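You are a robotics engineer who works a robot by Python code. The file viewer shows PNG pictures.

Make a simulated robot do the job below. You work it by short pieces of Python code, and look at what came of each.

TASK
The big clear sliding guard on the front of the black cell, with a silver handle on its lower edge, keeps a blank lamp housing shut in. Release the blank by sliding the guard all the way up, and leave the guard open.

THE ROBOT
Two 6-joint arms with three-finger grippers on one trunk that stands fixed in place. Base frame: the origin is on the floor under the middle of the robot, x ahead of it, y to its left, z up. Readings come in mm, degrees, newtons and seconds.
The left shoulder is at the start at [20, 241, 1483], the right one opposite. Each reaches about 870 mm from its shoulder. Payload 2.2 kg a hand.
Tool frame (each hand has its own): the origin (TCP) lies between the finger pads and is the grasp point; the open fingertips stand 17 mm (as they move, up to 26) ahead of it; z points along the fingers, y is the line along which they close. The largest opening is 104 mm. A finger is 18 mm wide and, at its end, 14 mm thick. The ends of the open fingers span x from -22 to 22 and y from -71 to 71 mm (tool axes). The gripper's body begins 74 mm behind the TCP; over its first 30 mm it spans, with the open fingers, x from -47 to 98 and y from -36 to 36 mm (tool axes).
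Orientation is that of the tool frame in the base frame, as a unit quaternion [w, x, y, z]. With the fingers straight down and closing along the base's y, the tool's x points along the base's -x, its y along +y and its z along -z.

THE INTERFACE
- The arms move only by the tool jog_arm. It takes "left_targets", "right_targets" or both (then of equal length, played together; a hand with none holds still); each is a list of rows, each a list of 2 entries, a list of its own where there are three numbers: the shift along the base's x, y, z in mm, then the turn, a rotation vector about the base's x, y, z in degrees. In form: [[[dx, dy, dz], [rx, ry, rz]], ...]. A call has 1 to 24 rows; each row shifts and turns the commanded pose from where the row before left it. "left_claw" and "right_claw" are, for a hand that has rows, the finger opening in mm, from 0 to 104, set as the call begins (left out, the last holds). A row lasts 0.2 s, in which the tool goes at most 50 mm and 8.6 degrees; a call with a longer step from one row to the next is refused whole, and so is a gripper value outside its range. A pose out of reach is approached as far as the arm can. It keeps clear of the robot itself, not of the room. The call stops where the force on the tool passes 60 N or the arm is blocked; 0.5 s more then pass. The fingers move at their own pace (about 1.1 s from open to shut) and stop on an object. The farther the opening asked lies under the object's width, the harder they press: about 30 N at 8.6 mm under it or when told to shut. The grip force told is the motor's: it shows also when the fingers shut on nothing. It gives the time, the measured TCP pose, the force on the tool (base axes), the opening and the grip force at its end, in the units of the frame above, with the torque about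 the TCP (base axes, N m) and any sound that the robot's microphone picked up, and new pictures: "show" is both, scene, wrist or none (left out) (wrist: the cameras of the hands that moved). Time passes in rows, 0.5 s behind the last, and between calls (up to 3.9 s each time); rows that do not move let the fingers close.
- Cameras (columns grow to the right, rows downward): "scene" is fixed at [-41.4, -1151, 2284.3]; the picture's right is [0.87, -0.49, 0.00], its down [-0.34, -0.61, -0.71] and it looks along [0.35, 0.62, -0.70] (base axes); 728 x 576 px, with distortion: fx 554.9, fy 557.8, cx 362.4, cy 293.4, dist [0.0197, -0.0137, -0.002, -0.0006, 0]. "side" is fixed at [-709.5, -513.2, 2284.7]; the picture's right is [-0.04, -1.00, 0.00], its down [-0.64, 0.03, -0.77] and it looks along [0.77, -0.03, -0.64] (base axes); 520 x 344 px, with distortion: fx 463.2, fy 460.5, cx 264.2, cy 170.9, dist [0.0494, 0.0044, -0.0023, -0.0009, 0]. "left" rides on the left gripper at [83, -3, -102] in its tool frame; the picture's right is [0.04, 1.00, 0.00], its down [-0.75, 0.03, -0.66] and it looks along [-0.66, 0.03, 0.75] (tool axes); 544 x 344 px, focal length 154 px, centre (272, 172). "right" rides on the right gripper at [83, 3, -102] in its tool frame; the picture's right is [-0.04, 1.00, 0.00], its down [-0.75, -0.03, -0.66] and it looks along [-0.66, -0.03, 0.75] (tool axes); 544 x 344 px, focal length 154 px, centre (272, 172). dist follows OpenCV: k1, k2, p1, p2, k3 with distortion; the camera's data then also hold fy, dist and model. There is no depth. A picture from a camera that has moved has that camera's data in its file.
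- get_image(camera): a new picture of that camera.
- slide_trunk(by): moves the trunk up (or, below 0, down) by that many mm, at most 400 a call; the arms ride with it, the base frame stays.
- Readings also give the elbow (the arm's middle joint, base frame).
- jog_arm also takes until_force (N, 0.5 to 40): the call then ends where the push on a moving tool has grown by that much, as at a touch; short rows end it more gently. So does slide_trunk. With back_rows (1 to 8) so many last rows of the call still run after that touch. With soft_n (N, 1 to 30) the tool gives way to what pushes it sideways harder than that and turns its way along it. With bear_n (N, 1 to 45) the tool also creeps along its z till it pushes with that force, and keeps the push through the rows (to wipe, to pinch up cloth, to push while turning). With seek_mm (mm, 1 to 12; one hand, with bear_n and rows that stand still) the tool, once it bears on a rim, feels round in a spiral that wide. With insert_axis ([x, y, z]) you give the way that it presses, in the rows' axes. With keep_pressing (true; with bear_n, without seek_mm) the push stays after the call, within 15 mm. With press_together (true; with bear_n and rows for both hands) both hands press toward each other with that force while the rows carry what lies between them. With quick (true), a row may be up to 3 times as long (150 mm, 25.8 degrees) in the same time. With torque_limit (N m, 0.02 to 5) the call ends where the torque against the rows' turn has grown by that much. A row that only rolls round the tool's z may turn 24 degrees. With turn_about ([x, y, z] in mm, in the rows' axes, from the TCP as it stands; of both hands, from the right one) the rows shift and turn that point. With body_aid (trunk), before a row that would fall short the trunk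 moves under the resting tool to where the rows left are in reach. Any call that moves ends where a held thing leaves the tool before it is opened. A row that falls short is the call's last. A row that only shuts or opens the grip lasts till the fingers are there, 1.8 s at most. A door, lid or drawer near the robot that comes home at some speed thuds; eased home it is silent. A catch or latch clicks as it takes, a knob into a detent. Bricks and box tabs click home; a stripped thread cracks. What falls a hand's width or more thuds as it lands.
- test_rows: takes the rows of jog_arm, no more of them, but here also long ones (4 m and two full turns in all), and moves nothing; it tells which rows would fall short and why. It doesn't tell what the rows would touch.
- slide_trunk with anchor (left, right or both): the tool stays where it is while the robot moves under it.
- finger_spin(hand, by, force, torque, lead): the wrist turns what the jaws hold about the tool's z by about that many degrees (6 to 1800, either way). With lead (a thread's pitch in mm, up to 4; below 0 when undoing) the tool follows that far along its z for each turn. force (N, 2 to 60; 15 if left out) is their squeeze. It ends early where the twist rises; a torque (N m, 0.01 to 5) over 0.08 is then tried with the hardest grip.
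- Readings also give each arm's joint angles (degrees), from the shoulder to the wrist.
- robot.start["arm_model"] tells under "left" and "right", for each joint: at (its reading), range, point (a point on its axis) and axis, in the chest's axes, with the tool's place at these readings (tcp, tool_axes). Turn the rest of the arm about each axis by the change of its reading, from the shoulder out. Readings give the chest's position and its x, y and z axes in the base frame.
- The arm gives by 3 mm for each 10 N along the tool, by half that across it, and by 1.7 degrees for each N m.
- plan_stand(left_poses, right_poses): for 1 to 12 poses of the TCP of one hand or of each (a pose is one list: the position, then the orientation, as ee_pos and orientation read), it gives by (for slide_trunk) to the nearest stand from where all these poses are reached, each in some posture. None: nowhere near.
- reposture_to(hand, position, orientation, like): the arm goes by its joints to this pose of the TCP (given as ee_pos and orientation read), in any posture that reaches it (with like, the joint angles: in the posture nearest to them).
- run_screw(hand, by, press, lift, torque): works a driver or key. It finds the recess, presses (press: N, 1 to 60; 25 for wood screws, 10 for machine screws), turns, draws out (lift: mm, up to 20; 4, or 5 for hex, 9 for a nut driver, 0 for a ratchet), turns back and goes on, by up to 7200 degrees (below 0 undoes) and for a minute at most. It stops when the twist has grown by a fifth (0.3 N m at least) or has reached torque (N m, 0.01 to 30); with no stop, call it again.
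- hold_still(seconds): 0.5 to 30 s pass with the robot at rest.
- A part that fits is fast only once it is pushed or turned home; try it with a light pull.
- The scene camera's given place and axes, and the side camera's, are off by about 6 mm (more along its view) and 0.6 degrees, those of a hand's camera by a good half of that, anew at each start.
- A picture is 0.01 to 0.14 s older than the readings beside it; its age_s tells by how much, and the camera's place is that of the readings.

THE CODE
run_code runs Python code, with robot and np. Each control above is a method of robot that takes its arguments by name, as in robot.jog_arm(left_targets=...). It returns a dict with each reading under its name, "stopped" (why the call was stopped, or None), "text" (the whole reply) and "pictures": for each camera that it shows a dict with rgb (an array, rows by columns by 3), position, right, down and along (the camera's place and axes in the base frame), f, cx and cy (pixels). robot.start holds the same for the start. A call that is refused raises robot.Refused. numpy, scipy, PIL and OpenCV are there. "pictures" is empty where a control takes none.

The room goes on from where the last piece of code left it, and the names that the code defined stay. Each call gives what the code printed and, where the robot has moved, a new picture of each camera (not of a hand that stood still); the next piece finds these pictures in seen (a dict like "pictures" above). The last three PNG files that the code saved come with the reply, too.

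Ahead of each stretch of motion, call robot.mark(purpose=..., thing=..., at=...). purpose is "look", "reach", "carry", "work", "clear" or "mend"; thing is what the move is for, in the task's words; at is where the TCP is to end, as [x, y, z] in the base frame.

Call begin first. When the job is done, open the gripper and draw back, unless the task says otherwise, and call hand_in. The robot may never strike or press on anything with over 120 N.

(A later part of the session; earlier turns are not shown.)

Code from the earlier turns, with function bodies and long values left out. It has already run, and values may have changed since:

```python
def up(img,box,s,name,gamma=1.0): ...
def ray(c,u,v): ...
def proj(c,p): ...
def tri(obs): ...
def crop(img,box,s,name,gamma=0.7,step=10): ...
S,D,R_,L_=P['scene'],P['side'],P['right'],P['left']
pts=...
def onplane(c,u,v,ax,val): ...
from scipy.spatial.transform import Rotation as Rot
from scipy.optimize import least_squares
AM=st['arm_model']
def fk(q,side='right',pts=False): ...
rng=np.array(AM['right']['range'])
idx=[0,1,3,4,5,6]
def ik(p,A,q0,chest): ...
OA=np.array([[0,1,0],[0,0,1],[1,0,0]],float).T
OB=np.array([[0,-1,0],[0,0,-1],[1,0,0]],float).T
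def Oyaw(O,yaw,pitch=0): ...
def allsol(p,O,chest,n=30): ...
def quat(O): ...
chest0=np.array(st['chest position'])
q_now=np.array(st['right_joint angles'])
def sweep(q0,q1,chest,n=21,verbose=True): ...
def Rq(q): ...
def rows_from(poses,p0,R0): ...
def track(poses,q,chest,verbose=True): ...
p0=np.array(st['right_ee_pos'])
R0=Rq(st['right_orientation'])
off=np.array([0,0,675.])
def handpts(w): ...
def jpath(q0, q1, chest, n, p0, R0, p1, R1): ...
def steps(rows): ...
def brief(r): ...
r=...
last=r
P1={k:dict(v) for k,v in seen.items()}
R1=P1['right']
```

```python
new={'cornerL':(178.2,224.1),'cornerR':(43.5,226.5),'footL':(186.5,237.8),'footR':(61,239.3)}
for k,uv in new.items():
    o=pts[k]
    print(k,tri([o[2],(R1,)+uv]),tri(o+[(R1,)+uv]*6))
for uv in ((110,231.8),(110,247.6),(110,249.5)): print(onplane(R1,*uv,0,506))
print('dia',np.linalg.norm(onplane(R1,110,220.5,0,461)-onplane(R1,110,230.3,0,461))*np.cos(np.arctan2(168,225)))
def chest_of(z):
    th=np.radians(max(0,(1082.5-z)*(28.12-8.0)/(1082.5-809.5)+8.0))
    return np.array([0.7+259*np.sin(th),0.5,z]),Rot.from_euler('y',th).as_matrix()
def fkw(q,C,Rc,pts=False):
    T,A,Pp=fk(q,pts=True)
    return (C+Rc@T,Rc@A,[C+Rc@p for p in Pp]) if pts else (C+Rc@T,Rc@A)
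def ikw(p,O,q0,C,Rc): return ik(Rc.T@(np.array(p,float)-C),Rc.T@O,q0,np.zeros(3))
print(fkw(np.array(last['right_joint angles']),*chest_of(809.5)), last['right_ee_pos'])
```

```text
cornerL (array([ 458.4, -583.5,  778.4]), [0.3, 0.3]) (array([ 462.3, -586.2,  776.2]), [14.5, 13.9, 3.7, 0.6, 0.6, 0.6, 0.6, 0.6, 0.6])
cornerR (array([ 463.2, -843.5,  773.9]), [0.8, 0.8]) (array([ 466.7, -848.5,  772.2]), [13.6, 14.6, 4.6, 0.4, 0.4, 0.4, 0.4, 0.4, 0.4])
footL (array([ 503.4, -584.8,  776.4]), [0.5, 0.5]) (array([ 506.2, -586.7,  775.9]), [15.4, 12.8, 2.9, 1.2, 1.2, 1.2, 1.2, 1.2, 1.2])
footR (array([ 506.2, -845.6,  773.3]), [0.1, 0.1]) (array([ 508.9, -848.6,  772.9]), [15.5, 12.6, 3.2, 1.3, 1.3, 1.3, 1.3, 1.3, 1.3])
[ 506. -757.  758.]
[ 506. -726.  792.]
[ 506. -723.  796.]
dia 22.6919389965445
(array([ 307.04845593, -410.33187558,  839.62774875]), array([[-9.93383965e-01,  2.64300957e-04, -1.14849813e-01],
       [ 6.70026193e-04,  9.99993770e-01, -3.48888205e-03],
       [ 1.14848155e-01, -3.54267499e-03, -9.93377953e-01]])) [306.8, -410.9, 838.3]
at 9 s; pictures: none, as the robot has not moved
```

```python
def lift_study(y,yaw,pitch,zc,O=OB,q0=(15,65,0,55,40,95,-50),show=False):
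    Om=Oyaw(O,yaw,pitch);g=np.array([458,y,774.])
    q,e=ikw(g,Om,q0,*chest_of(zc))
    if e>.5: return None
    qs=q.copy();m6=abs(q[5]);m4=q[3]
    qp,ep=ikw(g-55*Om[:,2],Om,q,*chest_of(zc))
    d=0
    for z in list(np.arange(zc+40,1549,40))+[1549]:
        q2,e=ikw(g+[0,0,z-zc],Om,q,*chest_of(z))
        if e>.5: return qs.round(0),'trunk ends',d
        q=q2;d=z-zc;m6=max(m6,abs(q[5]));m4=min(m4,q[3])
        if z>1200 and z<1500: continue
    qt=q.copy()
    while d<1000:
        q2,e=ikw(g+[0,0,d+10],Om,q,*chest_of(1549))
        if e>.5: break
        q=q2;d+=10
    return qs.round(0).tolist(),'pre',qp.round(0).tolist(),round(ep),'top',qt.round(0).tolist(),'travel',d,'max j6',round(m6),'min j4',round(m4)
for pitch,zcs in ((-45,(850,880,910)),(-35,(900,930,960)),(-25,(950,980,1010)),(0,(1060,1100))):
    for y in (-716,-760,-790):
        for zc in zcs:
            s=lift_study(y,0,pitch,zc)
            if s: print(pitch,y,zc,s)
```

```text
-45 -716 910 ([-9.0, 73.0, 0.0, 66.0, 68.0, 82.0, -67.0], 'pre', [-10.0, 68.0, 0.0, 63.0, 65.0, 87.0, -65.0], 0, 'top', [7.0, 56.0, 0.0, 49.0, 34.0, 68.0, -54.0], 'travel', 779, 'max j6', 82, 'min j4', 49)
-45 -760 880 ([-6.0, 76.0, 0.0, 58.0, 70.0, 83.0, -59.0], 'pre', [-8.0, 72.0, 0.0, 56.0, 67.0, 88.0, -58.0], 0, 'top', [18.0, 57.0, 0.0, 36.0, 23.0, 71.0, -44.0], 'travel', 859, 'max j6', 83, 'min j4', 36)
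-45 -760 910 ([7.0, 67.0, 0.0, 51.0, 53.0, 79.0, -54.0], 'pre', [4.0, 63.0, 0.0, 47.0, 52.0, 85.0, -52.0], 0, 'top', [27.0, 53.0, 0.0, 23.0, 14.0, 78.0, -41.0], 'travel', 859, 'max j6', 79, 'min j4', 23)
-45 -790 850 ([-6.0, 80.0, 0.0, 53.0, 74.0, 84.0, -54.0], 'pre', [-7.0, 76.0, 0.0, 51.0, 71.0, 89.0, -52.0], 0, 'top', [33.0, 58.0, 0.0, 21.0, 10.0, 76.0, -35.0], 'travel', 1009, 'max j6', 84, 'min j4', 21)
-45 -790 880 (array([ 11.,  70.,   0.,  46.,  53.,  79., -48.]), 'trunk ends', np.int64(240))
-45 -790 910 (array([ 22.,  63.,   0.,  36.,  38.,  81., -43.]), 'trunk ends', np.int64(120))
-35 -716 930 ([-24.0, 81.0, 0.0, 70.0, 78.0, 82.0, -70.0], 'pre', [-28.0, 78.0, 0.0, 69.0, 76.0, 88.0, -69.0], 0, 'top', [-3.0, 61.0, 0.0, 56.0, 38.0, 60.0, -56.0], 'travel', 709, 'max j6', 82, 'min j4', 56)
-35 -716 960 ([-8.0, 68.0, 0.0, 63.0, 57.0, 73.0, -64.0], 'pre', [-14.0, 66.0, 0.0, 62.0, 58.0, 79.0, -64.0], 0, 'top', [2.0, 56.0, 0.0, 50.0, 30.0, 64.0, -53.0], 'travel', 709, 'max j6', 73, 'min j4', 50)
-35 -760 900 ([-33.0, 90.0, 0.0, 62.0, 90.0, 90.0, -62.0], 'pre', [-31.0, 83.0, 0.0, 61.0, 83.0, 92.0, -61.0], 0, 'top', [7.0, 62.0, 0.0, 45.0, 28.0, 62.0, -45.0], 'travel', 759, 'max j6', 90, 'min j4', 45)
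-35 -760 930 ([-4.0, 71.0, 0.0, 55.0, 57.0, 74.0, -56.0], 'pre', [-11.0, 69.0, 0.0, 54.0, 59.0, 81.0, -56.0], 0, 'top', [13.0, 58.0, 0.0, 37.0, 20.0, 67.0, -43.0], 'travel', 759, 'max j6', 74, 'min j4', 37)
-35 -760 960 ([7.0, 63.0, 0.0, 47.0, 42.0, 73.0, -50.0], 'pre', [1.0, 62.0, 0.0, 45.0, 44.0, 80.0, -50.0], 0, 'top', [23.0, 53.0, 0.0, 23.0, 10.0, 75.0, -40.0], 'travel', 759, 'max j6', 75, 'min j4', 23)
-35 -790 900 ([-3.0, 75.0, 0.0, 50.0, 59.0, 76.0, -50.0], 'pre', [-10.0, 73.0, 0.0, 49.0, 62.0, 83.0, -51.0], 0, 'top', [25.0, 59.0, 0.0, 24.0, 9.0, 71.0, -35.0], 'travel', 829, 'max j6', 76, 'min j4', 24)
-35 -790 930 (array([ 11.,  66.,   0.,  42.,  41.,  74., -45.]), 'trunk ends', np.int64(200))
-35 -790 960 (array([ 23.,  60.,   0.,  28.,  25.,  78., -39.]), 'trunk ends', np.int64(80))
-25 -716 980 ([-19.0, 74.0, 0.0, 67.0, 63.0, 68.0, -66.0], 'pre', [-29.0, 74.0, 0.0, 67.0, 68.0, 77.0, -68.0], 0, 'top', [-6.0, 61.0, 0.0, 56.0, 33.0, 55.0, -54.0], 'travel', 659, 'max j6', 68, 'min j4', 56)
-25 -716 1010 ([-7.0, 64.0, 0.0, 60.0, 46.0, 64.0, -60.0], 'pre', [-16.0, 64.0, 0.0, 60.0, 51.0, 71.0, -61.0], 0, 'top', [-1.0, 56.0, 0.0, 49.0, 25.0, 59.0, -50.0], 'travel', 659, 'max j6', 64, 'min j4', 49)
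-25 -760 950 ([-17.0, 77.0, 0.0, 59.0, 64.0, 71.0, -58.0], 'pre', [-30.0, 79.0, 0.0, 60.0, 72.0, 81.0, -60.0], 0, 'top', [3.0, 62.0, 0.0, 45.0, 23.0, 58.0, -43.0], 'travel', 699, 'max j6', 71, 'min j4', 45)
-25 -760 980 ([-3.0, 67.0, 0.0, 52.0, 44.0, 66.0, -51.0], 'pre', [-13.0, 68.0, 0.0, 52.0, 51.0, 74.0, -54.0], 0, 'top', [9.0, 57.0, 0.0, 36.0, 15.0, 63.0, -40.0], 'travel', 699, 'max j6', 66, 'min j4', 36)
-25 -760 1010 ([7.0, 60.0, 0.0, 42.0, 29.0, 68.0, -46.0], 'pre', [-1.0, 60.0, 0.0, 42.0, 35.0, 74.0, -48.0], 0, 'top', [21.0, 53.0, 0.0, 20.0, 3.0, 72.0, -38.0], 'travel', 699, 'max j6', 72, 'min j4', 20)
-25 -790 950 ([-0.0, 70.0, 0.0, 47.0, 44.0, 68.0, -46.0], 'pre', [-12.0, 71.0, 0.0, 47.0, 53.0, 76.0, -49.0], 0, 'top', [21.0, 59.0, 0.0, 25.0, 4.0, 68.0, -33.0], 'travel', 739, 'max j6', 68, 'min j4', 25)
-25 -790 980 (array([ 12.,  63.,   0.,  36.,  27.,  70., -40.]), 'trunk ends', np.int64(120))
-25 -790 1010 (array([ 34.,  56.,   0.,  11.,   3.,  82., -34.]), 'trunk ends', 0)
0 -716 1060 ([-25.0, 75.0, 0.0, 68.0, 51.0, 46.0, -59.0], 'pre', [-56.0, 90.0, 0.0, 70.0, 81.0, 69.0, -68.0], 6, 'top', [-15.0, 66.0, 0.0, 61.0, 23.0, 38.0, -44.0], 'travel', 549, 'max j6', 46, 'min j4', 61)
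0 -716 1100 ([-10.0, 62.0, 0.0, 58.0, 23.0, 43.0, -46.0], 'pre', [-29.0, 69.0, 0.0, 64.0, 45.0, 50.0, -58.0], 0, 'top', [-7.0, 58.0, 0.0, 52.0, 9.0, 42.0, -39.0], 'travel', 549, 'max j6', 43, 'min j4', 52)
0 -760 1060 ([-9.0, 68.0, 0.0, 53.0, 24.0, 47.0, -40.0], 'pre', [-33.0, 77.0, 0.0, 59.0, 52.0, 57.0, -53.0], 0, 'top', [-1.0, 61.0, 0.0, 44.0, 1.0, 46.0, -29.0], 'travel', 579, 'max j6', 47, 'min j4', 44)
0 -760 1100 ([5.0, 59.0, 0.0, 39.0, 2.0, 52.0, -33.0], 'pre', [-14.0, 64.0, 0.0, 48.0, 23.0, 54.0, -42.0], 0, 'top', [11.0, 55.0, 0.0, 30.0, -11.0, 55.0, -29.0], 'travel', 579, 'max j6', 55, 'min j4', 30)
0 -790 1060 ([6.0, 64.0, 0.0, 38.0, 4.0, 54.0, -29.0], 'pre', [-16.0, 70.0, 0.0, 46.0, 29.0, 57.0, -39.0], 0, 'top', [18.0, 58.0, 0.0, 22.0, -18.0, 59.0, -24.0], 'travel', 619, 'max j6', 59, 'min j4', 22)
at 9 s; pictures: none, as the robot has not moved
```

```python
m=AM['right']; AX=np.array(m['axis'],float); PT=np.array(m['point'],float); AT=np.array(m['at'],float)
def fkv(Q,C,Rc):
    Q=np.atleast_2d(Q);n=len(Q);R=np.tile(np.eye(3),(n,1,1));t=np.zeros((n,3));Pp=[]
    for i in range(7):
        Pp.append(R@PT[i]+t)
        if i==2: continue
        Ri=Rot.from_rotvec(np.outer(np.radians(Q[:,i]-AT[i]),AX[i]/np.linalg.norm(AX[i]))).as_matrix()
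        t=t+np.einsum('nij,nj->ni',R,PT[i]-Ri@PT[i]);R=R@Ri
    T=R@np.array(m['tcp'])+t;A=R@np.array(m['tool_axes']).T
    return T@Rc.T+C,Rc@A,np.stack(Pp,1)@Rc.T+C
hand_pts=handpts(36)
def clear(Q,C,Rc):
    T,A,Pp=fkv(Q,C,Rc);H=np.einsum('nij,kj->nki',A,hand_pts)+T[:,None]
    return T,A,H,np.maximum(H[:,:,0].max(1),Pp[:,5,0]+50)
def optpath(q0,q1,C,Rc,N=22,xmax=440,wq=1.2,init=None):
    X0=np.linspace(q0,q1,N+1)[1:-1][:,idx]
    if init is not None: X0=X0+np.outer(np.sin(np.linspace(0,np.pi,N+1)[1:-1]),init)
    lo=np.tile(rng[idx,0]+[5,5,25,5,5,5],(N-1,1));hi=np.tile(rng[idx,1]-5,(N-1,1))
    def full(x):
        Q=np.zeros((N+1,7));Q[0]=q0;Q[-1]=q1;Q[1:-1][:,idx]=x.reshape(N-1,6);return Q
    def f(x):
        Q=full(x);T,A,H,mx=clear(Q,C,Rc)
        return np.r_[np.diff(T,axis=0).ravel(),wq*(np.diff(Q,axis=0)*[2,2,0,2,1,1,1]).ravel(),100*np.diff(A,axis=0).ravel(),4*np.maximum(0,mx-xmax),4*np.maximum(0,H[:,:,1].max(1)+330),2*np.diff(T,2,axis=0).ravel()]
    s=least_squares(f,np.clip(X0,lo+.1,hi-.1).ravel(),bounds=(lo.ravel(),hi.ravel()),max_nfev=60)
    return full(s.x),s.cost
qn=np.array(last['right_joint angles'])
C0,Rc0=chest_of(809.5)
res={}
for nm,O,qq in (('Bflip',OB,[0,70,0,55,65,88,-58]),('Aflip',OA,[0,70,0,55,65,88,122]),('Blong',OB,[0,70,0,55,-115,-88,122]),('Along',OA,[0,70,0,55,-115,-88,-58])):
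    Om=Oyaw(O,0,-42)
    q1,e=ikw([402,-755,724-90],Om,qq,C0,Rc0)
    Q,c=optpath(qn,q1,C0,Rc0,init=[0,0,-30,0,0,0]);T,A,H,mx=clear(Q,C0,Rc0)
    rot=np.degrees((Rot.from_matrix(A[1:])*Rot.from_matrix(A[:-1]).inv()).magnitude()).sum()
    print(nm,q1.round(0),round(e,1),'cost',round(c),'len',np.linalg.norm(np.diff(T,axis=0),axis=1).sum().round(0),'rot',rot.round(0),'maxx',mx.max().round(0));res[nm]=Q
for nm in ('Bflip','Blong'):
    Q=res[nm];T,A,H,mx=clear(Q,C0,Rc0);print(nm)
    for i in range(0,len(Q),2): print(Q[i].round(0),T[i].round(0),A[i][:,2].round(2),mx[i].round(0))
```

```text
Bflip [-13.  72.   0.  57.  71.  93. -59.] 0.0 cost 41326 len 1041.0 rot 164.0 maxx 443.0
Aflip [-13.  72.   0.  57.  71.  93. 121.] 0.0 cost 46367 len 1054.0 rot 247.0 maxx 443.0
Blong [ -13.   72.    0.   57. -109.  -93.  121.] 0.0 cost 40269 len 992.0 rot 211.0 maxx 444.0
Along [ -13.   72.    0.   57. -109.  -93.  -59.] 0.0 cost 40038 len 948.0 rot 230.0 maxx 444.0
Bflip
[  67.  114.    0.  126.  135. -115.   36.] [ 307. -410.  840.] [-0.11 -0.   -0.99] 381.0
[  58.  121.    0.  111.  116. -110.   15.] [ 372. -506.  875.] [ 0.03 -0.21 -0.98] 417.0
[  55.  115.    0.   93.  100. -110.   -4.] [ 402. -619.  892.] [ 0.1  -0.26 -0.96] 441.0
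[  53.  110.    0.   74.   87. -104.  -24.] [ 407. -739.  880.] [ 0.16 -0.31 -0.94] 441.0
[ 46. 106.   0.  58.  78. -87. -39.] [ 409. -853.  848.] [ 0.2  -0.47 -0.86] 440.0
[ 36. 102.   0.  46.  74. -63. -46.] [ 411. -953.  805.] [ 0.25 -0.66 -0.71] 440.0
[ 25.  96.   0.  36.  74. -34. -50.] [  409. -1027.   760.] [ 0.34 -0.81 -0.47] 440.0
[ 13.  88.   0.  30.  76.   4. -49.] [  404. -1053.   720.] [ 0.51 -0.85 -0.09] 441.0
[  4.  81.   0.  31.  79.  36. -47.] [  397. -1013.   690.] [ 0.67 -0.71  0.22] 440.0
[ -3.  76.   0.  38.  80.  61. -48.] [ 395. -938.  667.] [ 0.75 -0.48  0.45] 440.0
[ -9.  73.   0.  47.  78.  81. -52.] [ 396. -850.  649.] [ 0.77 -0.24  0.59] 440.0
[-13.  72.   0.  57.  71.  93. -59.] [ 402. -755.  634.] [0.74 0.   0.67] 443.0
Blong
[  67.  114.    0.  126.  135. -115.   36.] [ 307. -410.  840.] [-0.11 -0.   -0.99] 381.0
[  61.  121.    0.  114.  117. -110.   25.] [ 362. -494.  879.] [ 0.04 -0.22 -0.98] 410.0
[  57.  119.    0.   99.  102. -110.   16.] [ 391. -592.  906.] [ 0.1  -0.33 -0.94] 438.0
[  57.  112.    0.   86.   84. -109.    8.] [ 391. -699.  909.] [ 0.11 -0.43 -0.9 ] 441.0
[  53.  107.    0.   73.   65. -102.    5.] [ 384. -806.  891.] [ 0.04 -0.58 -0.81] 440.0
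[ 47. 102.   0.  63.  49. -87.   8.] [ 379. -905.  861.] [-0.04 -0.76 -0.65] 440.0
[ 40.  96.   0.  54.  32. -68.  20.] [ 375. -985.  824.] [-0.07 -0.91 -0.42] 441.0
[ 27.  90.   0.  50.   3. -55.  48.] [  375. -1022.   783.] [-0.09 -1.   -0.04] 444.0
[ 13.  83.   0.  53. -31. -62.  80.] [ 382. -992.  742.] [ 0.01 -0.94  0.35] 440.0
[  2.  77.   0.  56. -60. -74. 101.] [ 389. -927.  703.] [ 0.27 -0.72  0.64] 433.0
[ -7.  73.   0.  57. -85. -85. 115.] [ 394. -844.  668.] [ 0.55 -0.4   0.74] 440.0
[ -13.   72.    0.   57. -109.  -93.  121.] [ 402. -755.  634.] [0.74 0.   0.67] 443.0
at 9 s; pictures: none, as the robot has not moved
```

```python
print('door handle',tri([(R_,222,97.5),(R1,172,162.5),(P1['side'],313.2,308)]),tri([(R_,214.5,105.5),(R1,133,199)]),tri([(R_,217,112.5),(R1,140.5,208.5)]))
for zc in (885,895,905):
    print(zc,lift_study(-755,0,-42,zc))
Og=Oyaw(OB,0,-42);Rg=Rot.from_matrix(Og);zg=Og[:,2]
bar=np.array([462,-755,775.]);g=bar-5*zg;pre=bar-80*zg;rise=86
pend=pre-[0,0,rise]
q1,e=ikw(pend,Og,[0,70,0,55,65,88,-58],C0,Rc0);print(pend,q1.round(0),e)
Q,c=optpath(qn,q1,C0,Rc0,N=30,xmax=425,init=[0,0,-30,0,0,0]);T,A,H,mx=clear(Q,C0,Rc0)
for i in range(len(Q)): print(i,Q[i].round(0),T[i].round(0),A[i][:,2].round(2),mx[i].round(0),H[i,:,1].min().round(0))
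```

```text
door handle (array([ 495.5, -777.2,  478.6]), [8.6, 6.9, 7.0]) (array([ 484.1, -760.2,  680.1]), [4.1, 4.1]) (array([ 523.1, -759.5,  678.3]), [0.0, 0.0])
885 ([-15.0, 81.0, 0.0, 62.0, 77.0, 85.0, -62.0], 'pre', [-17.0, 76.0, 0.0, 59.0, 73.0, 89.0, -60.0], 0, 'top', [12.0, 59.0, 0.0, 42.0, 28.0, 67.0, -46.0], 'travel', 814, 'max j6', 85, 'min j4', 42)
895 ([-8.0, 76.0, 0.0, 59.0, 69.0, 81.0, -60.0], 'pre', [-11.0, 72.0, 0.0, 57.0, 67.0, 87.0, -59.0], 0, 'top', [14.0, 58.0, 0.0, 39.0, 25.0, 68.0, -45.0], 'travel', 814, 'max j6', 81, 'min j4', 39)
905 ([-3.0, 72.0, 0.0, 57.0, 62.0, 79.0, -58.0], 'pre', [-6.0, 69.0, 0.0, 54.0, 61.0, 85.0, -57.0], 0, 'top', [16.0, 57.0, 0.0, 36.0, 23.0, 70.0, -44.0], 'travel', 814, 'max j6', 79, 'min j4', 36)
[ 402.54841396 -755.          635.46955149] [-13.  73.   0.  58.  72.  94. -59.] 3.018733291102235e-13
0 [  67.  114.    0.  126.  135. -115.   36.] [ 307. -410.  840.] [-0.11 -0.   -0.99] 381.0 -457.0
1 [  64.  121.    0.  121.  127. -110.   26.] [ 334. -442.  859.] [-0.01 -0.12 -0.99] 387.0 -486.0
2 [  62.  121.    0.  115.  121. -110.   19.] [ 356. -478.  877.] [ 0.04 -0.15 -0.99] 400.0 -521.0
3 [  61.  120.    0.  108.  116. -110.   12.] [ 373. -517.  893.] [ 0.09 -0.18 -0.98] 413.0 -559.0
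4 [  60.  119.    0.  101.  110. -110.    4.] [ 385. -559.  905.] [ 0.13 -0.2  -0.97] 422.0 -601.0
5 [  59.  116.    0.   94.  104. -110.   -3.] [ 392. -603.  911.] [ 0.16 -0.22 -0.96] 426.0 -644.0
6 [  59.  114.    0.   86.   99. -110.  -11.] [ 394. -648.  911.] [ 0.19 -0.22 -0.96] 426.0 -689.0
7 [  58.  112.    0.   79.   94. -109.  -18.] [ 393. -694.  905.] [ 0.19 -0.24 -0.95] 425.0 -734.0
8 [  55.  110.    0.   72.   89. -105.  -24.] [ 393. -739.  895.] [ 0.2  -0.27 -0.94] 425.0 -778.0
9 [  53.  109.    0.   65.   85. -101.  -29.] [ 392. -784.  882.] [ 0.21 -0.32 -0.93] 425.0 -823.0
10 [ 49. 108.   0.  59.  82. -94. -34.] [ 392. -828.  866.] [ 0.21 -0.38 -0.9 ] 425.0 -867.0
11 [ 46. 107.   0.  53.  80. -87. -37.] [ 392. -869.  849.] [ 0.22 -0.44 -0.87] 425.0 -910.0
12 [ 42. 105.   0.  48.  79. -78. -39.] [ 391. -909.  830.] [ 0.23 -0.52 -0.82] 425.0 -950.0
13 [ 37. 104.   0.  43.  79. -68. -40.] [ 391. -946.  811.] [ 0.24 -0.6  -0.77] 425.0 -987.0
14 [ 32. 102.   0.  39.  78. -58. -41.] [ 391. -980.  792.] [ 0.25 -0.68 -0.69] 425.0 -1021.0
15 [ 27. 100.   0.  35.  79. -47. -41.] [  390. -1010.   772.] [ 0.28 -0.75 -0.6 ] 425.0 -1051.0
16 [ 22.  97.   0.  32.  80. -34. -41.] [  388. -1035.   753.] [ 0.31 -0.81 -0.5 ] 425.0 -1075.0
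17 [ 17.  94.   0.  30.  82. -21. -40.] [  387. -1053.   735.] [ 0.36 -0.86 -0.37] 425.0 -1092.0
18 [ 12.  91.   0.  29.  84.  -6. -40.] [  385. -1061.   719.] [ 0.43 -0.88 -0.23] 426.0 -1099.0
19 [  7.  88.   0.  29.  86.   9. -40.] [  383. -1058.   704.] [ 0.5  -0.86 -0.06] 426.0 -1094.0
20 [  3.  85.   0.  30.  89.  23. -40.] [  381. -1045.   692.] [ 0.56 -0.83  0.07] 425.0 -1078.0
21 [ -1.  82.   0.  32.  91.  34. -41.] [  380. -1025.   682.] [ 0.61 -0.77  0.19] 425.0 -1056.0
22 [ -4.  80.   0.  35.  91.  45. -41.] [  379. -1001.   674.] [ 0.65 -0.7   0.3 ] 425.0 -1030.0
23 [ -6.  78.   0.  37.  91.  54. -42.] [ 378. -974.  666.] [ 0.68 -0.62  0.38] 424.0 -1007.0
24 [ -8.  77.   0.  40.  89.  63. -43.] [ 377. -945.  660.] [ 0.71 -0.54  0.46] 423.0 -990.0
25 [-10.  75.   0.  42.  87.  71. -44.] [ 376. -914.  655.] [ 0.73 -0.45  0.52] 421.0 -970.0
26 [-11.  74.   0.  45.  85.  77. -46.] [ 375. -883.  650.] [ 0.74 -0.36  0.57] 420.0 -950.0
27 [-12.  73.   0.  47.  82.  83. -48.] [ 376. -852.  646.] [ 0.75 -0.26  0.61] 420.0 -929.0
28 [-13.  73.   0.  50.  79.  89. -50.] [ 379. -820.  642.] [ 0.75 -0.16  0.64] 422.0 -910.0
29 [-14.  73.   0.  53.  75.  92. -53.] [ 387. -787.  638.] [ 0.75 -0.07  0.66] 428.0 -889.0
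30 [-13.  73.   0.  58.  72.  94. -59.] [ 403. -755.  635.] [ 0.74 -0.    0.67] 443.0 -865.0
at 9 s; pictures: none, as the robot has not moved
```

```python
for a,b in ((15,22),(14,23),(14,22),(15,21),(16,21)):
    QQ=np.linspace(Q[a],Q[b],21);t_,a_,h_,m_=clear(QQ,C0,Rc0)
    u=(t_[-1]-t_[0])/np.linalg.norm(t_[-1]-t_[0])
    print(a,b,'maxx',m_.max().round(0),'dev',np.linalg.norm(np.cross(t_-t_[0],u),axis=1).max().round(0),'zmin',t_[:,2].min().round(0))
from scipy.interpolate import CubicSpline
cs=CubicSpline(np.arange(len(Q)),Q)
def seg(i0,i1,pcur,Rcur,pend=None,Rend=None,smax=46,amax=8.0):
    u=np.linspace(i0,i1,400);T,A,_=fkv(cs(u),C0,Rc0);RA=Rot.from_matrix(A)
    w=np.maximum(np.linalg.norm(np.diff(T,axis=0),axis=1)/smax,np.degrees((RA[1:]*RA[:-1].inv()).magnitude())/amax)
    W=np.r_[0,np.cumsum(w)];n=int(np.ceil(W[-1]))+1
    prof=np.r_[.5,np.ones(n-2),.5];cum=np.cumsum(prof)/prof.sum()
    us=np.interp(cum*W[-1],W,u);Ts,As,_=fkv(cs(us),C0,Rc0)
    e0=pcur-T[0];r0=(Rcur*RA[0].inv()).as_rotvec()
    e1=np.zeros(3) if pend is None else pend-T[-1]
    return [(Ts[k]+e0*(1-cum[k])+e1*cum[k],Rot.from_rotvec(r0*(1-cum[k]))*Rot.from_matrix(As[k])) for k in range(n)]
pc=np.array(last['right_ee_pos']);Rc_=Rq(last['right_orientation'])
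poses1=seg(0,15,pc,Rc_);rows1=rows_from(poses1,pc,Rc_);print(len(rows1),steps(rows1))
print(robot.test_rows(right_targets=rows1)['text'])
```

```text
15 22 maxx 477.0 dev 60.0 zmin 674.0
14 23 maxx 502.0 dev 88.0 zmin 666.0
14 22 maxx 491.0 dev 73.0 zmin 674.0
15 21 maxx 466.0 dev 46.0 zmin 682.0
16 21 maxx 455.0 dev 35.0 zmin 682.0
16 [(15, np.float64(3.9)), (44, np.float64(6.2)), (45, np.float64(3.2)), (45, np.float64(3.1)), (45, np.float64(2.6)), (45, np.float64(2.0)), (45, np.float64(1.1)), (45, np.float64(1.5)), (45, np.float64(2.3)), (45, np.float64(3.1)), (45, np.float64(3.8)), (45, np.float64(4.5)), (45, np.float64(5.4)), (45, np.float64(6.4)), (45, np.float64(7.5)), (20, np.float64(3.9))]
every row is in reach
at 9 s; pictures: scene, side
```

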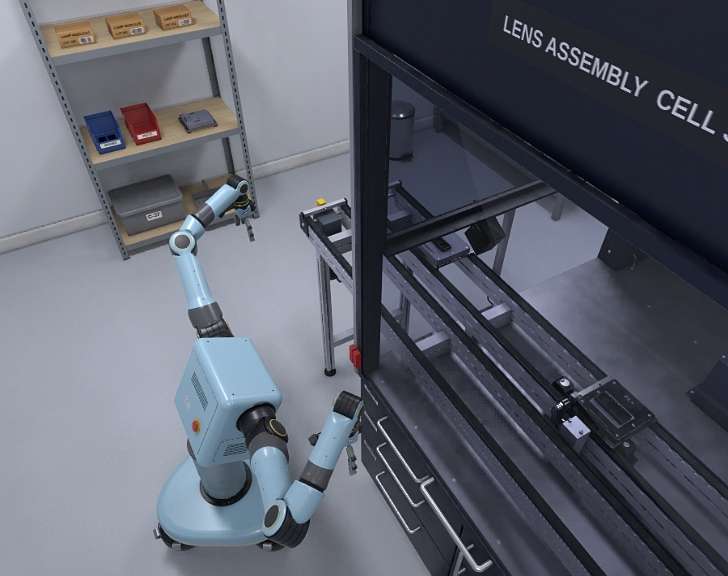

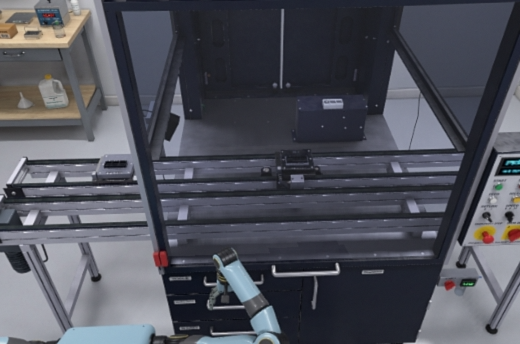

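```python
robot.mark(purpose="reach",thing="silver handle of the sliding guard",at=[float(v) for v in g.round(0)])
poses1=seg(0,16,pc,Rc_);rows1=rows_from(poses1,pc,Rc_)
r=robot.jog_arm(right_targets=rows1,right_claw=38);brief(r);last=r
qa=np.array(r['right_joint angles']);Cn=np.array(r['chest position']);Rn=np.array(r['chest axes']).T
QQ=np.linspace(qa,Q[21],21);t_,a_,h_,m_=clear(QQ,Cn,Rn);print('hop maxx',m_.max().round(0))
ok=r['stopped'] is None and np.abs(qa-Q[16]).max()<12 and m_.max()<470
if ok:
    Tb,Ab,_=fkv(Q[21],Cn,Rn)
    r=robot.reposture_to(hand='right',position=[float(v) for v in Tb[0]],orientation=quat(Ab[0]),like=[float(v) for v in Q[21]]);brief(r);last=r
    qb=np.array(r['right_joint angles'])
    ok=r['stopped'] is None and np.abs(qb-Q[21]).max()<12
if ok:
    pc=np.array(r['right_ee_pos']);Rc_=Rq(r['right_orientation'])
    rows2=rows_from(seg(21,30,pc,Rc_),pc,Rc_)
    r=robot.jog_arm(right_targets=rows2);brief(r);last=r
print(ok)
```

```text
stopped None
time_s 13.4
right_ee_pos [388.3, -1035.6, 752.8]
right_orientation [0.205, 0.05, 0.864, -0.457]
right_ft_force [0.0, -0.7, -1.2]
right_ft_torque [0.02, 0.01, -0.02]
right_width 38.2
right_grip_force 0.1
right_joint angles [23.1, 96.9, 0.0, 32.8, 79.1, -35.0, -40.6]
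chest position [122.8, -0.1, 809.4]
trunk travel left (down, up) [0.0, 742.0]
hop maxx 457.0
Traceback (most recent call last):
  File "code18", line 10, in <module>
    r=robot.reposture_to(hand='right',position=[float(v) for v in Tb[0]],orientation=quat(Ab[0]),like=[float(v) for v in Q[21]]);brief(r);last=r
Refused: it found no way there; nothing moved
at 13 s; pictures: scene, right, side
```

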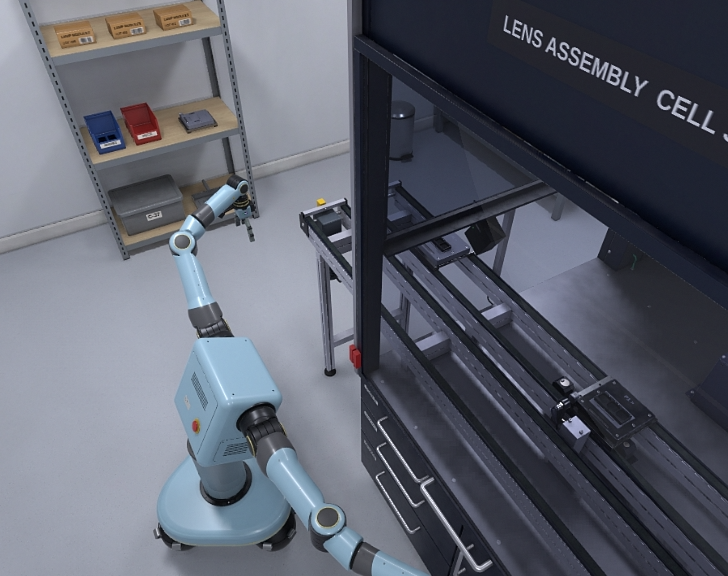

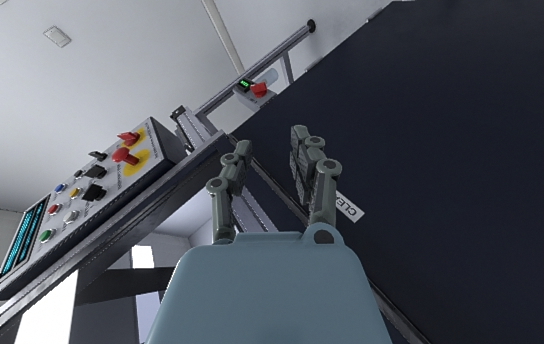

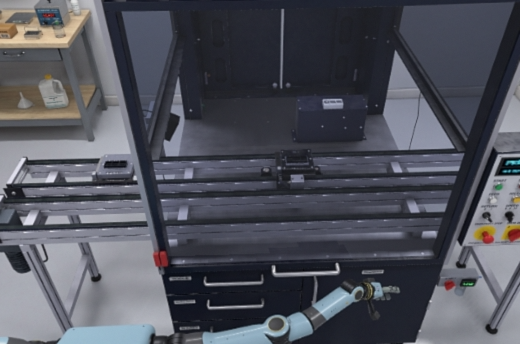

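```python
pc=np.array(last['right_ee_pos']);Rc_=Rq(last['right_orientation'])
Tq,Aq,_=fkv(Q,C0,Rc0)
for i in (16,18,21,22,23,24,26,28,30):
    r=robot.plan_stand(right_poses=[[float(v) for v in Tq[i]]+quat(Aq[i])]);print(i,r['text'])
posesB=seg(16,30,pc,Rc_);rowsB=rows_from(posesB,pc,Rc_);print(len(rowsB),steps(rowsB))
print('path only:',robot.test_rows(right_targets=rowsB)['text'])
# extra rows that only the elbow-down posture can reach
pe,Re=posesB[-1]
extra=[(pe+[0,0,-d],Re) for d in (30,60,90)]
for q0 in ([0,70,0,55,65,88,-58],[-50,105,0,55,110,105,-58],[0,70,0,55,-115,-88,122],[-50,105,0,55,-70,-105,122]):
    print([(ikw(p,RR.as_matrix(),q0,C0,Rc0)[0].round(0).tolist(),round(ikw(p,RR.as_matrix(),q0,C0,Rc0)[1])) for p,RR in [posesB[-1]]+extra[-1:]])
print('with extra:',robot.test_rows(right_targets=rows_from(posesB+extra,pc,Rc_))['text'])
```

```text
16 by: None
18 by: None
21 by: None
22 by: None
23 by: None
24 by: None
26 by: None
28 by: 0.0
30 by: 0.0
14 [(13, np.float64(3.9)), (20, np.float64(7.8)), (14, np.float64(7.8)), (11, np.float64(7.8)), (15, np.float64(7.8)), (21, np.float64(7.8)), (26, np.float64(7.8)), (31, np.float64(7.8)), (36, np.float64(7.8)), (39, np.float64(7.8)), (41, np.float64(7.8)), (44, np.float64(7.8)), (45, np.float64(7.1)), (23, np.float64(2.6))]
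path only: right hand would fall short: row 3, 4, 5, 6, 7, 8, 9, 10, 11, 12, 13, 14 (row 3: the arm is stretched; short by 9.0 mm and 5.0 degrees; another posture of the arm reaches the last pose; with body_aid the robot looks for a place from which the rows are in reach)
[([-13.0, 73.0, 0.0, 58.0, 72.0, 94.0, -59.0], 0), ([24.0, 53.0, 0.0, 24.0, 35.0, 96.0, -43.0], 0)]
[([-54.0, 97.0, 0.0, 64.0, 112.0, 115.0, -61.0], 13), ([-66.0, 102.0, 0.0, 69.0, 121.0, 115.0, -63.0], 63)]
[([-13.0, 73.0, 0.0, 58.0, -108.0, -94.0, 121.0], 0), ([24.0, 53.0, 0.0, 24.0, -145.0, -96.0, 137.0], 0)]
[([-54.0, 97.0, 0.0, 64.0, -68.0, -115.0, 119.0], 13), ([-66.0, 102.0, 0.0, 69.0, -59.0, -115.0, 117.0], 63)]
with extra: right hand would fall short: row 3, 4, 5, 6, 7, 8, 9, 10, 11, 12, 13, 14, 17 (row 3: the arm is stretched; short by 9.0 mm and 5.0 degrees; another posture of the arm reaches the last pose; with body_aid the robot looks for a place from which the rows are in reach)
at 13 s; pictures: scene, side
```

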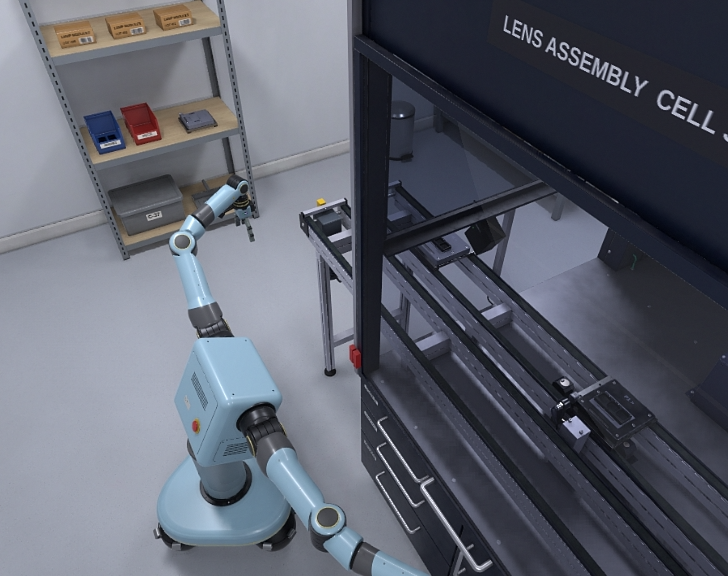

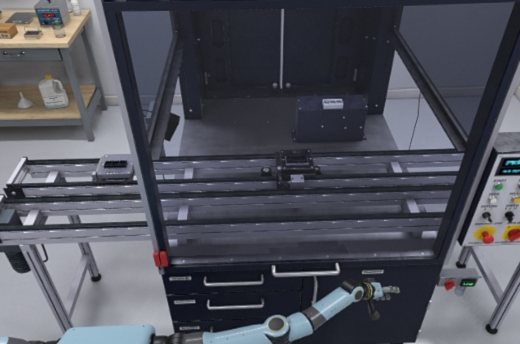

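```python
qa=np.array(last['right_joint angles'])
def hopinfo(qa,qb,verbose=False):
    QQ=np.linspace(qa,qb,31);t_,a_,h_,m_=clear(QQ,C0,Rc0)
    d=t_[-1]-t_[0];s=np.clip((t_-t_[0])@d/(d@d),0,1);dev=np.linalg.norm(t_-t_[0]-s[:,None]*d,axis=1)
    if verbose:
        for i in range(0,31,3): print('  ',QQ[i].round(0),t_[i].round(0),a_[i][:,2].round(2),m_[i].round(0),h_[i,:,1].min().round(0))
    return dict(maxx=m_.max().round(0),dev=dev.max().round(0),sink=(min(t_[0,2],t_[-1,2])-t_[:,2].min()).round(0),length=np.linalg.norm(np.diff(t_,axis=0),axis=1).sum().round(0))
qlong=ikw(pend,Og,[0,70,0,55,-115,-88,122],C0,Rc0)[0]
print('long',qlong.round(0),hopinfo(qa,qlong,True))
print('flip',q1.round(0),hopinfo(qa,q1,True))
for zc in (885,895):
    print(zc,lift_study(-755,0,-42,zc,q0=(0,70,0,55,-115,-88,122)))
```

```text
[ 23.  97.   0.  33.  79. -35. -41.] [  388. -1034.   754.] [ 0.31 -0.81 -0.5 ] 425.0 -1074.0
   [ 19.  94.   0.  35.  60. -41. -24.] [  354. -1038.   709.] [ 0.09 -0.85 -0.52] 401.0 -1077.0
   [ 16.  92.   0.  38.  42. -47.  -8.] [  318. -1042.   686.] [-0.11 -0.89 -0.44] 390.0 -1080.0
   [ 12.  90.   0.  40.  23. -53.   8.] [  291. -1044.   684.] [-0.25 -0.93 -0.26] 393.0 -1078.0
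   [  9.  87.   0.  43.   4. -58.  24.] [  279. -1040.   696.] [-0.29 -0.96 -0.01] 390.0 -1072.0
   [  5.  85.   0.  45. -15. -64.  40.] [  286. -1026.   712.] [-0.23 -0.94  0.25] 384.0 -1064.0
   [  1.  82.   0.  48. -33. -70.  56.] [  309. -1000.   724.] [-0.07 -0.87  0.49] 373.0 -1038.0
   [ -2.  80.   0.  50. -52. -76.  72.] [ 342. -958.  725.] [ 0.16 -0.74  0.66] 386.0 -1003.0
   [ -6.  77.   0.  53. -71. -82.  89.] [ 375. -902.  709.] [ 0.4  -0.54  0.74] 418.0 -947.0
   [-10.  75.   0.  55. -90. -88. 105.] [ 398. -833.  678.] [ 0.61 -0.29  0.74] 445.0 -911.0
   [ -13.   73.    0.   58. -108.  -94.  121.] [ 403. -755.  635.] [ 0.74 -0.    0.67] 443.0 -865.0
long [ -13.   73.    0.   58. -108.  -94.  121.] {'maxx': np.float64(448.0), 'dev': np.float64(125.0), 'sink': np.float64(0.0), 'length': np.float64(496.0)}
   [ 23.  97.   0.  33.  79. -35. -41.] [  388. -1034.   754.] [ 0.31 -0.81 -0.5 ] 425.0 -1074.0
   [ 19.  94.   0.  35.  78. -22. -42.] [  423. -1034.   741.] [ 0.42 -0.83 -0.37] 460.0 -1073.0
   [ 16.  92.   0.  38.  78.  -9. -44.] [  454. -1024.   726.] [ 0.54 -0.81 -0.25] 492.0 -1061.0
   [ 12.  90.   0.  40.  77.   4. -46.] [  479. -1005.   712.] [ 0.65 -0.75 -0.13] 518.0 -1040.0
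   [  9.  87.   0.  43.  76.  16. -48.] [ 497. -979.  697.] [ 0.74 -0.67 -0.01] 537.0 -1010.0
   [  5.  85.   0.  45.  75.  29. -50.] [ 507. -947.  683.] [ 0.81 -0.57  0.11] 547.0 -989.0
   [  1.  82.   0.  48.  75.  42. -52.] [ 506. -911.  670.] [ 0.86 -0.45  0.23] 547.0 -967.0
   [ -2.  80.   0.  50.  74.  55. -54.] [ 495. -872.  658.] [ 0.88 -0.33  0.34] 536.0 -941.0
   [ -6.  77.   0.  53.  73.  68. -55.] [ 474. -832.  649.] [ 0.87 -0.21  0.45] 515.0 -916.0
   [-10.  75.   0.  55.  72.  81. -57.] [ 443. -792.  641.] [ 0.82 -0.1   0.56] 484.0 -891.0
   [-13.  73.   0.  58.  72.  94. -59.] [ 403. -755.  635.] [ 0.74 -0.    0.67] 443.0 -865.0
flip [-13.  73.   0.  58.  72.  94. -59.] {'maxx': np.float64(548.0), 'dev': np.float64(118.0), 'sink': np.float64(0.0), 'length': np.float64(413.0)}
885 ([-15.0, 81.0, 0.0, 62.0, -103.0, -85.0, 118.0], 'pre', [-17.0, 76.0, 0.0, 59.0, -107.0, -89.0, 120.0], 0, 'top', [12.0, 59.0, 0.0, 42.0, -152.0, -67.0, 134.0], 'travel', 814, 'max j6', 85, 'min j4', 42)
895 ([-8.0, 76.0, 0.0, 59.0, -111.0, -81.0, 120.0], 'pre', [-11.0, 72.0, 0.0, 57.0, -113.0, -87.0, 121.0], 0, 'top', [14.0, 58.0, 0.0, 39.0, -155.0, -68.0, 135.0], 'travel', 814, 'max j6', 81, 'min j4', 39)
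at 13 s; pictures: none, as the robot has not moved
```

```python
def allsolw(p,O,C,Rc,n=40):
    return allsol(Rc.T@(np.array(p)-C),Rc.T@O,np.zeros(3),n)
for qm in ([6,81,0,50,-10,-64,38],[5,80,0,51,-30,-70,54],[2,78,0,52,-50,-76,72]):
    qm=np.array(qm,float);Tm,Am,_=fkv(qm,C0,Rc0)
    print(qm,Tm[0].round(0),robot.plan_stand(right_poses=[[float(v) for v in Tm[0]]+quat(Am[0])])['text'],'then',hopinfo(qm,qlong))
    for s in allsolw(Tm[0],Am[0],C0,Rc0): print('    ',s.round(0),hopinfo(qa,s))
```

```text
[  6.  81.   0.  50. -10. -64.  38.] [  296. -1010.   642.] by: 0.0 then {'maxx': np.float64(447.0), 'dev': np.float64(59.0), 'sink': np.float64(0.0), 'length': np.float64(314.0)}
     [  6.  81.   0.  50. -10. -64.  38.] {'maxx': np.float64(425.0), 'dev': np.float64(22.0), 'sink': np.float64(4.0), 'length': np.float64(172.0)}
     [-33.  99.   0.  50.  19. -63.  58.] {'maxx': np.float64(425.0), 'dev': np.float64(17.0), 'sink': np.float64(0.0), 'length': np.float64(156.0)}
     [ -33.   99.    0.   50. -161.   62. -121.] {'maxx': np.float64(541.0), 'dev': np.float64(175.0), 'sink': np.float64(103.0), 'length': np.float64(621.0)}
[  5.  80.   0.  51. -30. -70.  54.] [ 317. -993.  691.] by: 0.0 then {'maxx': np.float64(448.0), 'dev': np.float64(40.0), 'sink': np.float64(0.0), 'length': np.float64(277.0)}
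     [  5.  80.   0.  51. -30. -70.  54.] {'maxx': np.float64(425.0), 'dev': np.float64(53.0), 'sink': np.float64(26.0), 'length': np.float64(193.0)}
     [   5.   80.    0.   51.  150.   70. -126.] {'maxx': np.float64(520.0), 'dev': np.float64(93.0), 'sink': np.float64(0.0), 'length': np.float64(273.0)}
     [-37. 100.   0.  51.   5. -74.  75.] {'maxx': np.float64(425.0), 'dev': np.float64(36.0), 'sink': np.float64(9.0), 'length': np.float64(168.0)}
[  2.  78.   0.  52. -50. -76.  72.] [ 342. -956.  712.] by: 0.0 then {'maxx': np.float64(448.0), 'dev': np.float64(26.0), 'sink': np.float64(0.0), 'length': np.float64(232.0)}
     [   2.   78.    0.   52.  130.   76. -108.] {'maxx': np.float64(524.0), 'dev': np.float64(98.0), 'sink': np.float64(0.0), 'length': np.float64(257.0)}
     [  2.  78.   0.  52. -50. -76.  72.] {'maxx': np.float64(425.0), 'dev': np.float64(101.0), 'sink': np.float64(38.0), 'length': np.float64(249.0)}
     [-46. 102.   0.  52.  -5. -87.  93.] {'maxx': np.float64(425.0), 'dev': np.float64(82.0), 'sink': np.float64(21.0), 'length': np.float64(230.0)}
at 13 s; pictures: scene, side
```

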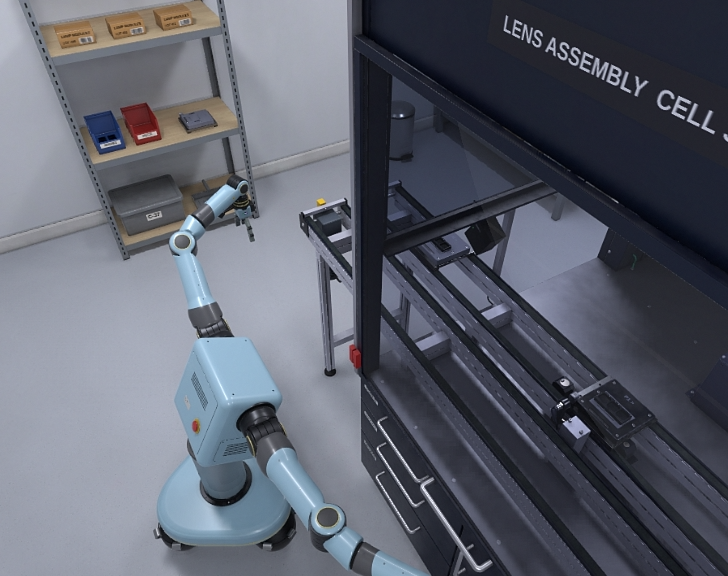

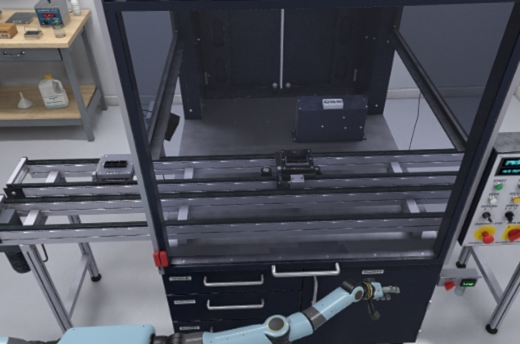

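```python
robot.mark(purpose="reach",thing="silver handle of the sliding guard",at=[float(v) for v in g.round(0)])
qm=np.array([6,81,0,50,-10,-64,38.]);Tm,Am,_=fkv(qm,C0,Rc0)
r=robot.reposture_to(hand='right',position=[float(v) for v in Tm[0]],orientation=quat(Am[0]),like=[float(v) for v in qm]);brief(r);last=r
qb=np.array(r['right_joint angles'])
ok=r['stopped'] is None and np.abs(qb-qm).max()<12
if ok:
    pc=np.array(r['right_ee_pos']);Rc_=Rq(r['right_orientation'])
    cs=CubicSpline([0,1],np.array([qb,qlong]))
    poses2=seg(0,1,pc,Rc_);rows2=rows_from(poses2,pc,Rc_);print(steps(rows2))
    t=robot.test_rows(right_targets=rows2)['text'];print(t)
    if t.startswith('every row'):
        r=robot.jog_arm(right_targets=rows2);brief(r);last=r
```

```text
stopped None
time_s 15.8
right_ee_pos [296.4, -1009.6, 642.2]
right_orientation [0.016, -0.13, -0.663, 0.737]
right_ft_force [-0.3, -0.3, 0.2]
right_ft_torque [0.04, 0.0, 0.0]
right_width 38.2
right_grip_force 0.0
right_joint angles [4.1, 82.0, 0.0, 50.5, -8.3, -64.2, 38.8]
chest position [123.0, 0.1, 809.0]
trunk travel left (down, up) [0.0, 742.0]
[(7, np.float64(3.8)), (15, np.float64(7.6)), (16, np.float64(7.6)), (17, np.float64(7.6)), (19, np.float64(7.6)), (20, np.float64(7.6)), (21, np.float64(7.6)), (21, np.float64(7.6)), (22, np.float64(7.6)), (23, np.float64(7.6)), (23, np.float64(7.6)), (24, np.float64(7.6)), (24, np.float64(7.6)), (24, np.float64(7.6)), (25, np.float64(7.6)), (12, np.float64(3.8))]
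every row is in reach
stopped None
time_s 20.1
right_ee_pos [402.6, -755.0, 634.4]
right_orientation [-0.647, 0.284, -0.287, 0.647]
right_ft_force [0.4, -0.1, -0.6]
right_ft_torque [0.03, 0.01, -0.01]
right_width 38.2
right_grip_force 0.0
right_joint angles [-13.3, 72.6, 0.0, 57.8, -107.8, -93.7, 120.8]
chest position [123.0, 0.1, 809.0]
trunk travel left (down, up) [0.0, 742.0]
at 20 s; pictures: scene, right, side
```

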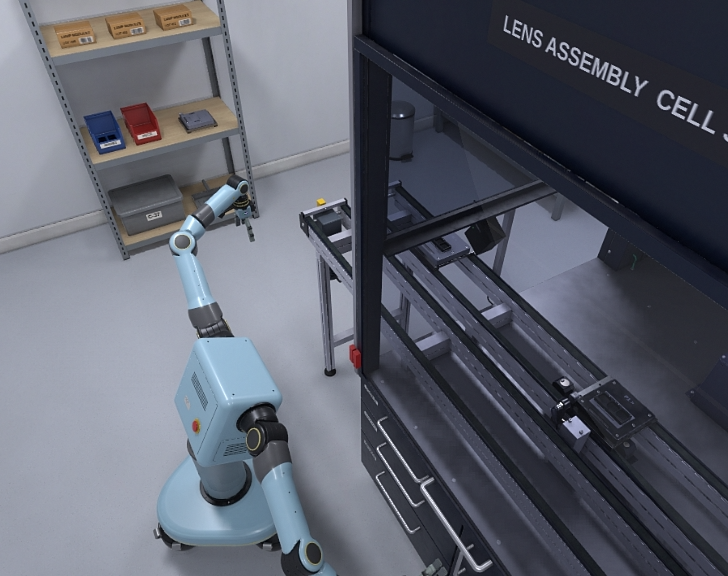

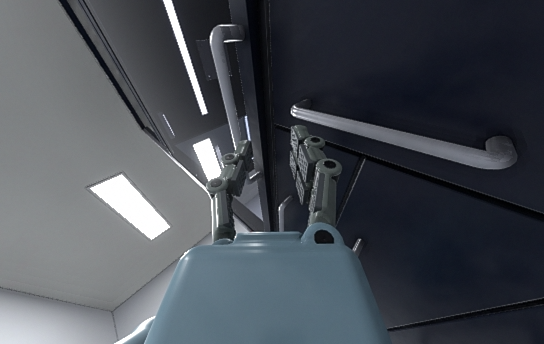

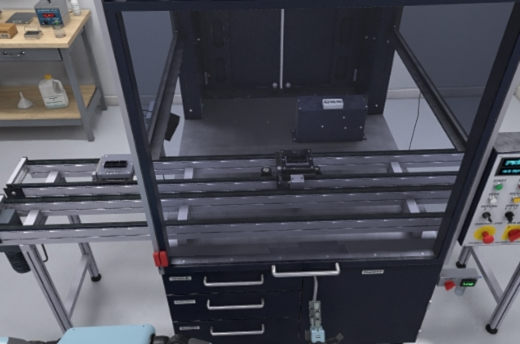

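```python
R2=dict(seen['right']);print({a:b for a,b in R2.items() if a!='rgb'})
crop(R2['rgb'],(190,10,320,200),7,'a.png',0.6)
crop(R2['rgb'],(40,0,280,240),5.5,'b.png',0.55)
for p in ([462,-846,774],[507,-846,774],[462,-780,775],[461,-585,777],[505,-585,777],[505,-160,1850],[505,-160,2400],[505,-160,2600],[530,-700,2400]): print(p,proj(R2,p).round(1))
```

```text
{'position': array([ 329.3, -837.5,  563.6]), 'right': array([ 0.6719,  0.0416, -0.7395]), 'down': array([-0.5045,  0.7567, -0.4158]), 'along': array([0.5424, 0.6524, 0.5293]), 'f': 153.6, 'cx': 272.0, 'cy': 172.0, 'age_s': 0.034}
[462, -846, 774] [214.3  33. ]
[507, -846, 774] [244.2  32.6]
[462, -780, 775] [227.1  94.8]
[461, -585, 777] [246.1 187.8]
[505, -585, 777] [260.  177.6]
[505, -160, 1850] [170.5 158. ]
[505, -160, 2400] [148.7 137.4]
[505, -160, 2600] [142.7 131.8]
[530, -700, 2400] [112.2  72.2]
at 20 s; pictures: a.png, b.png
```

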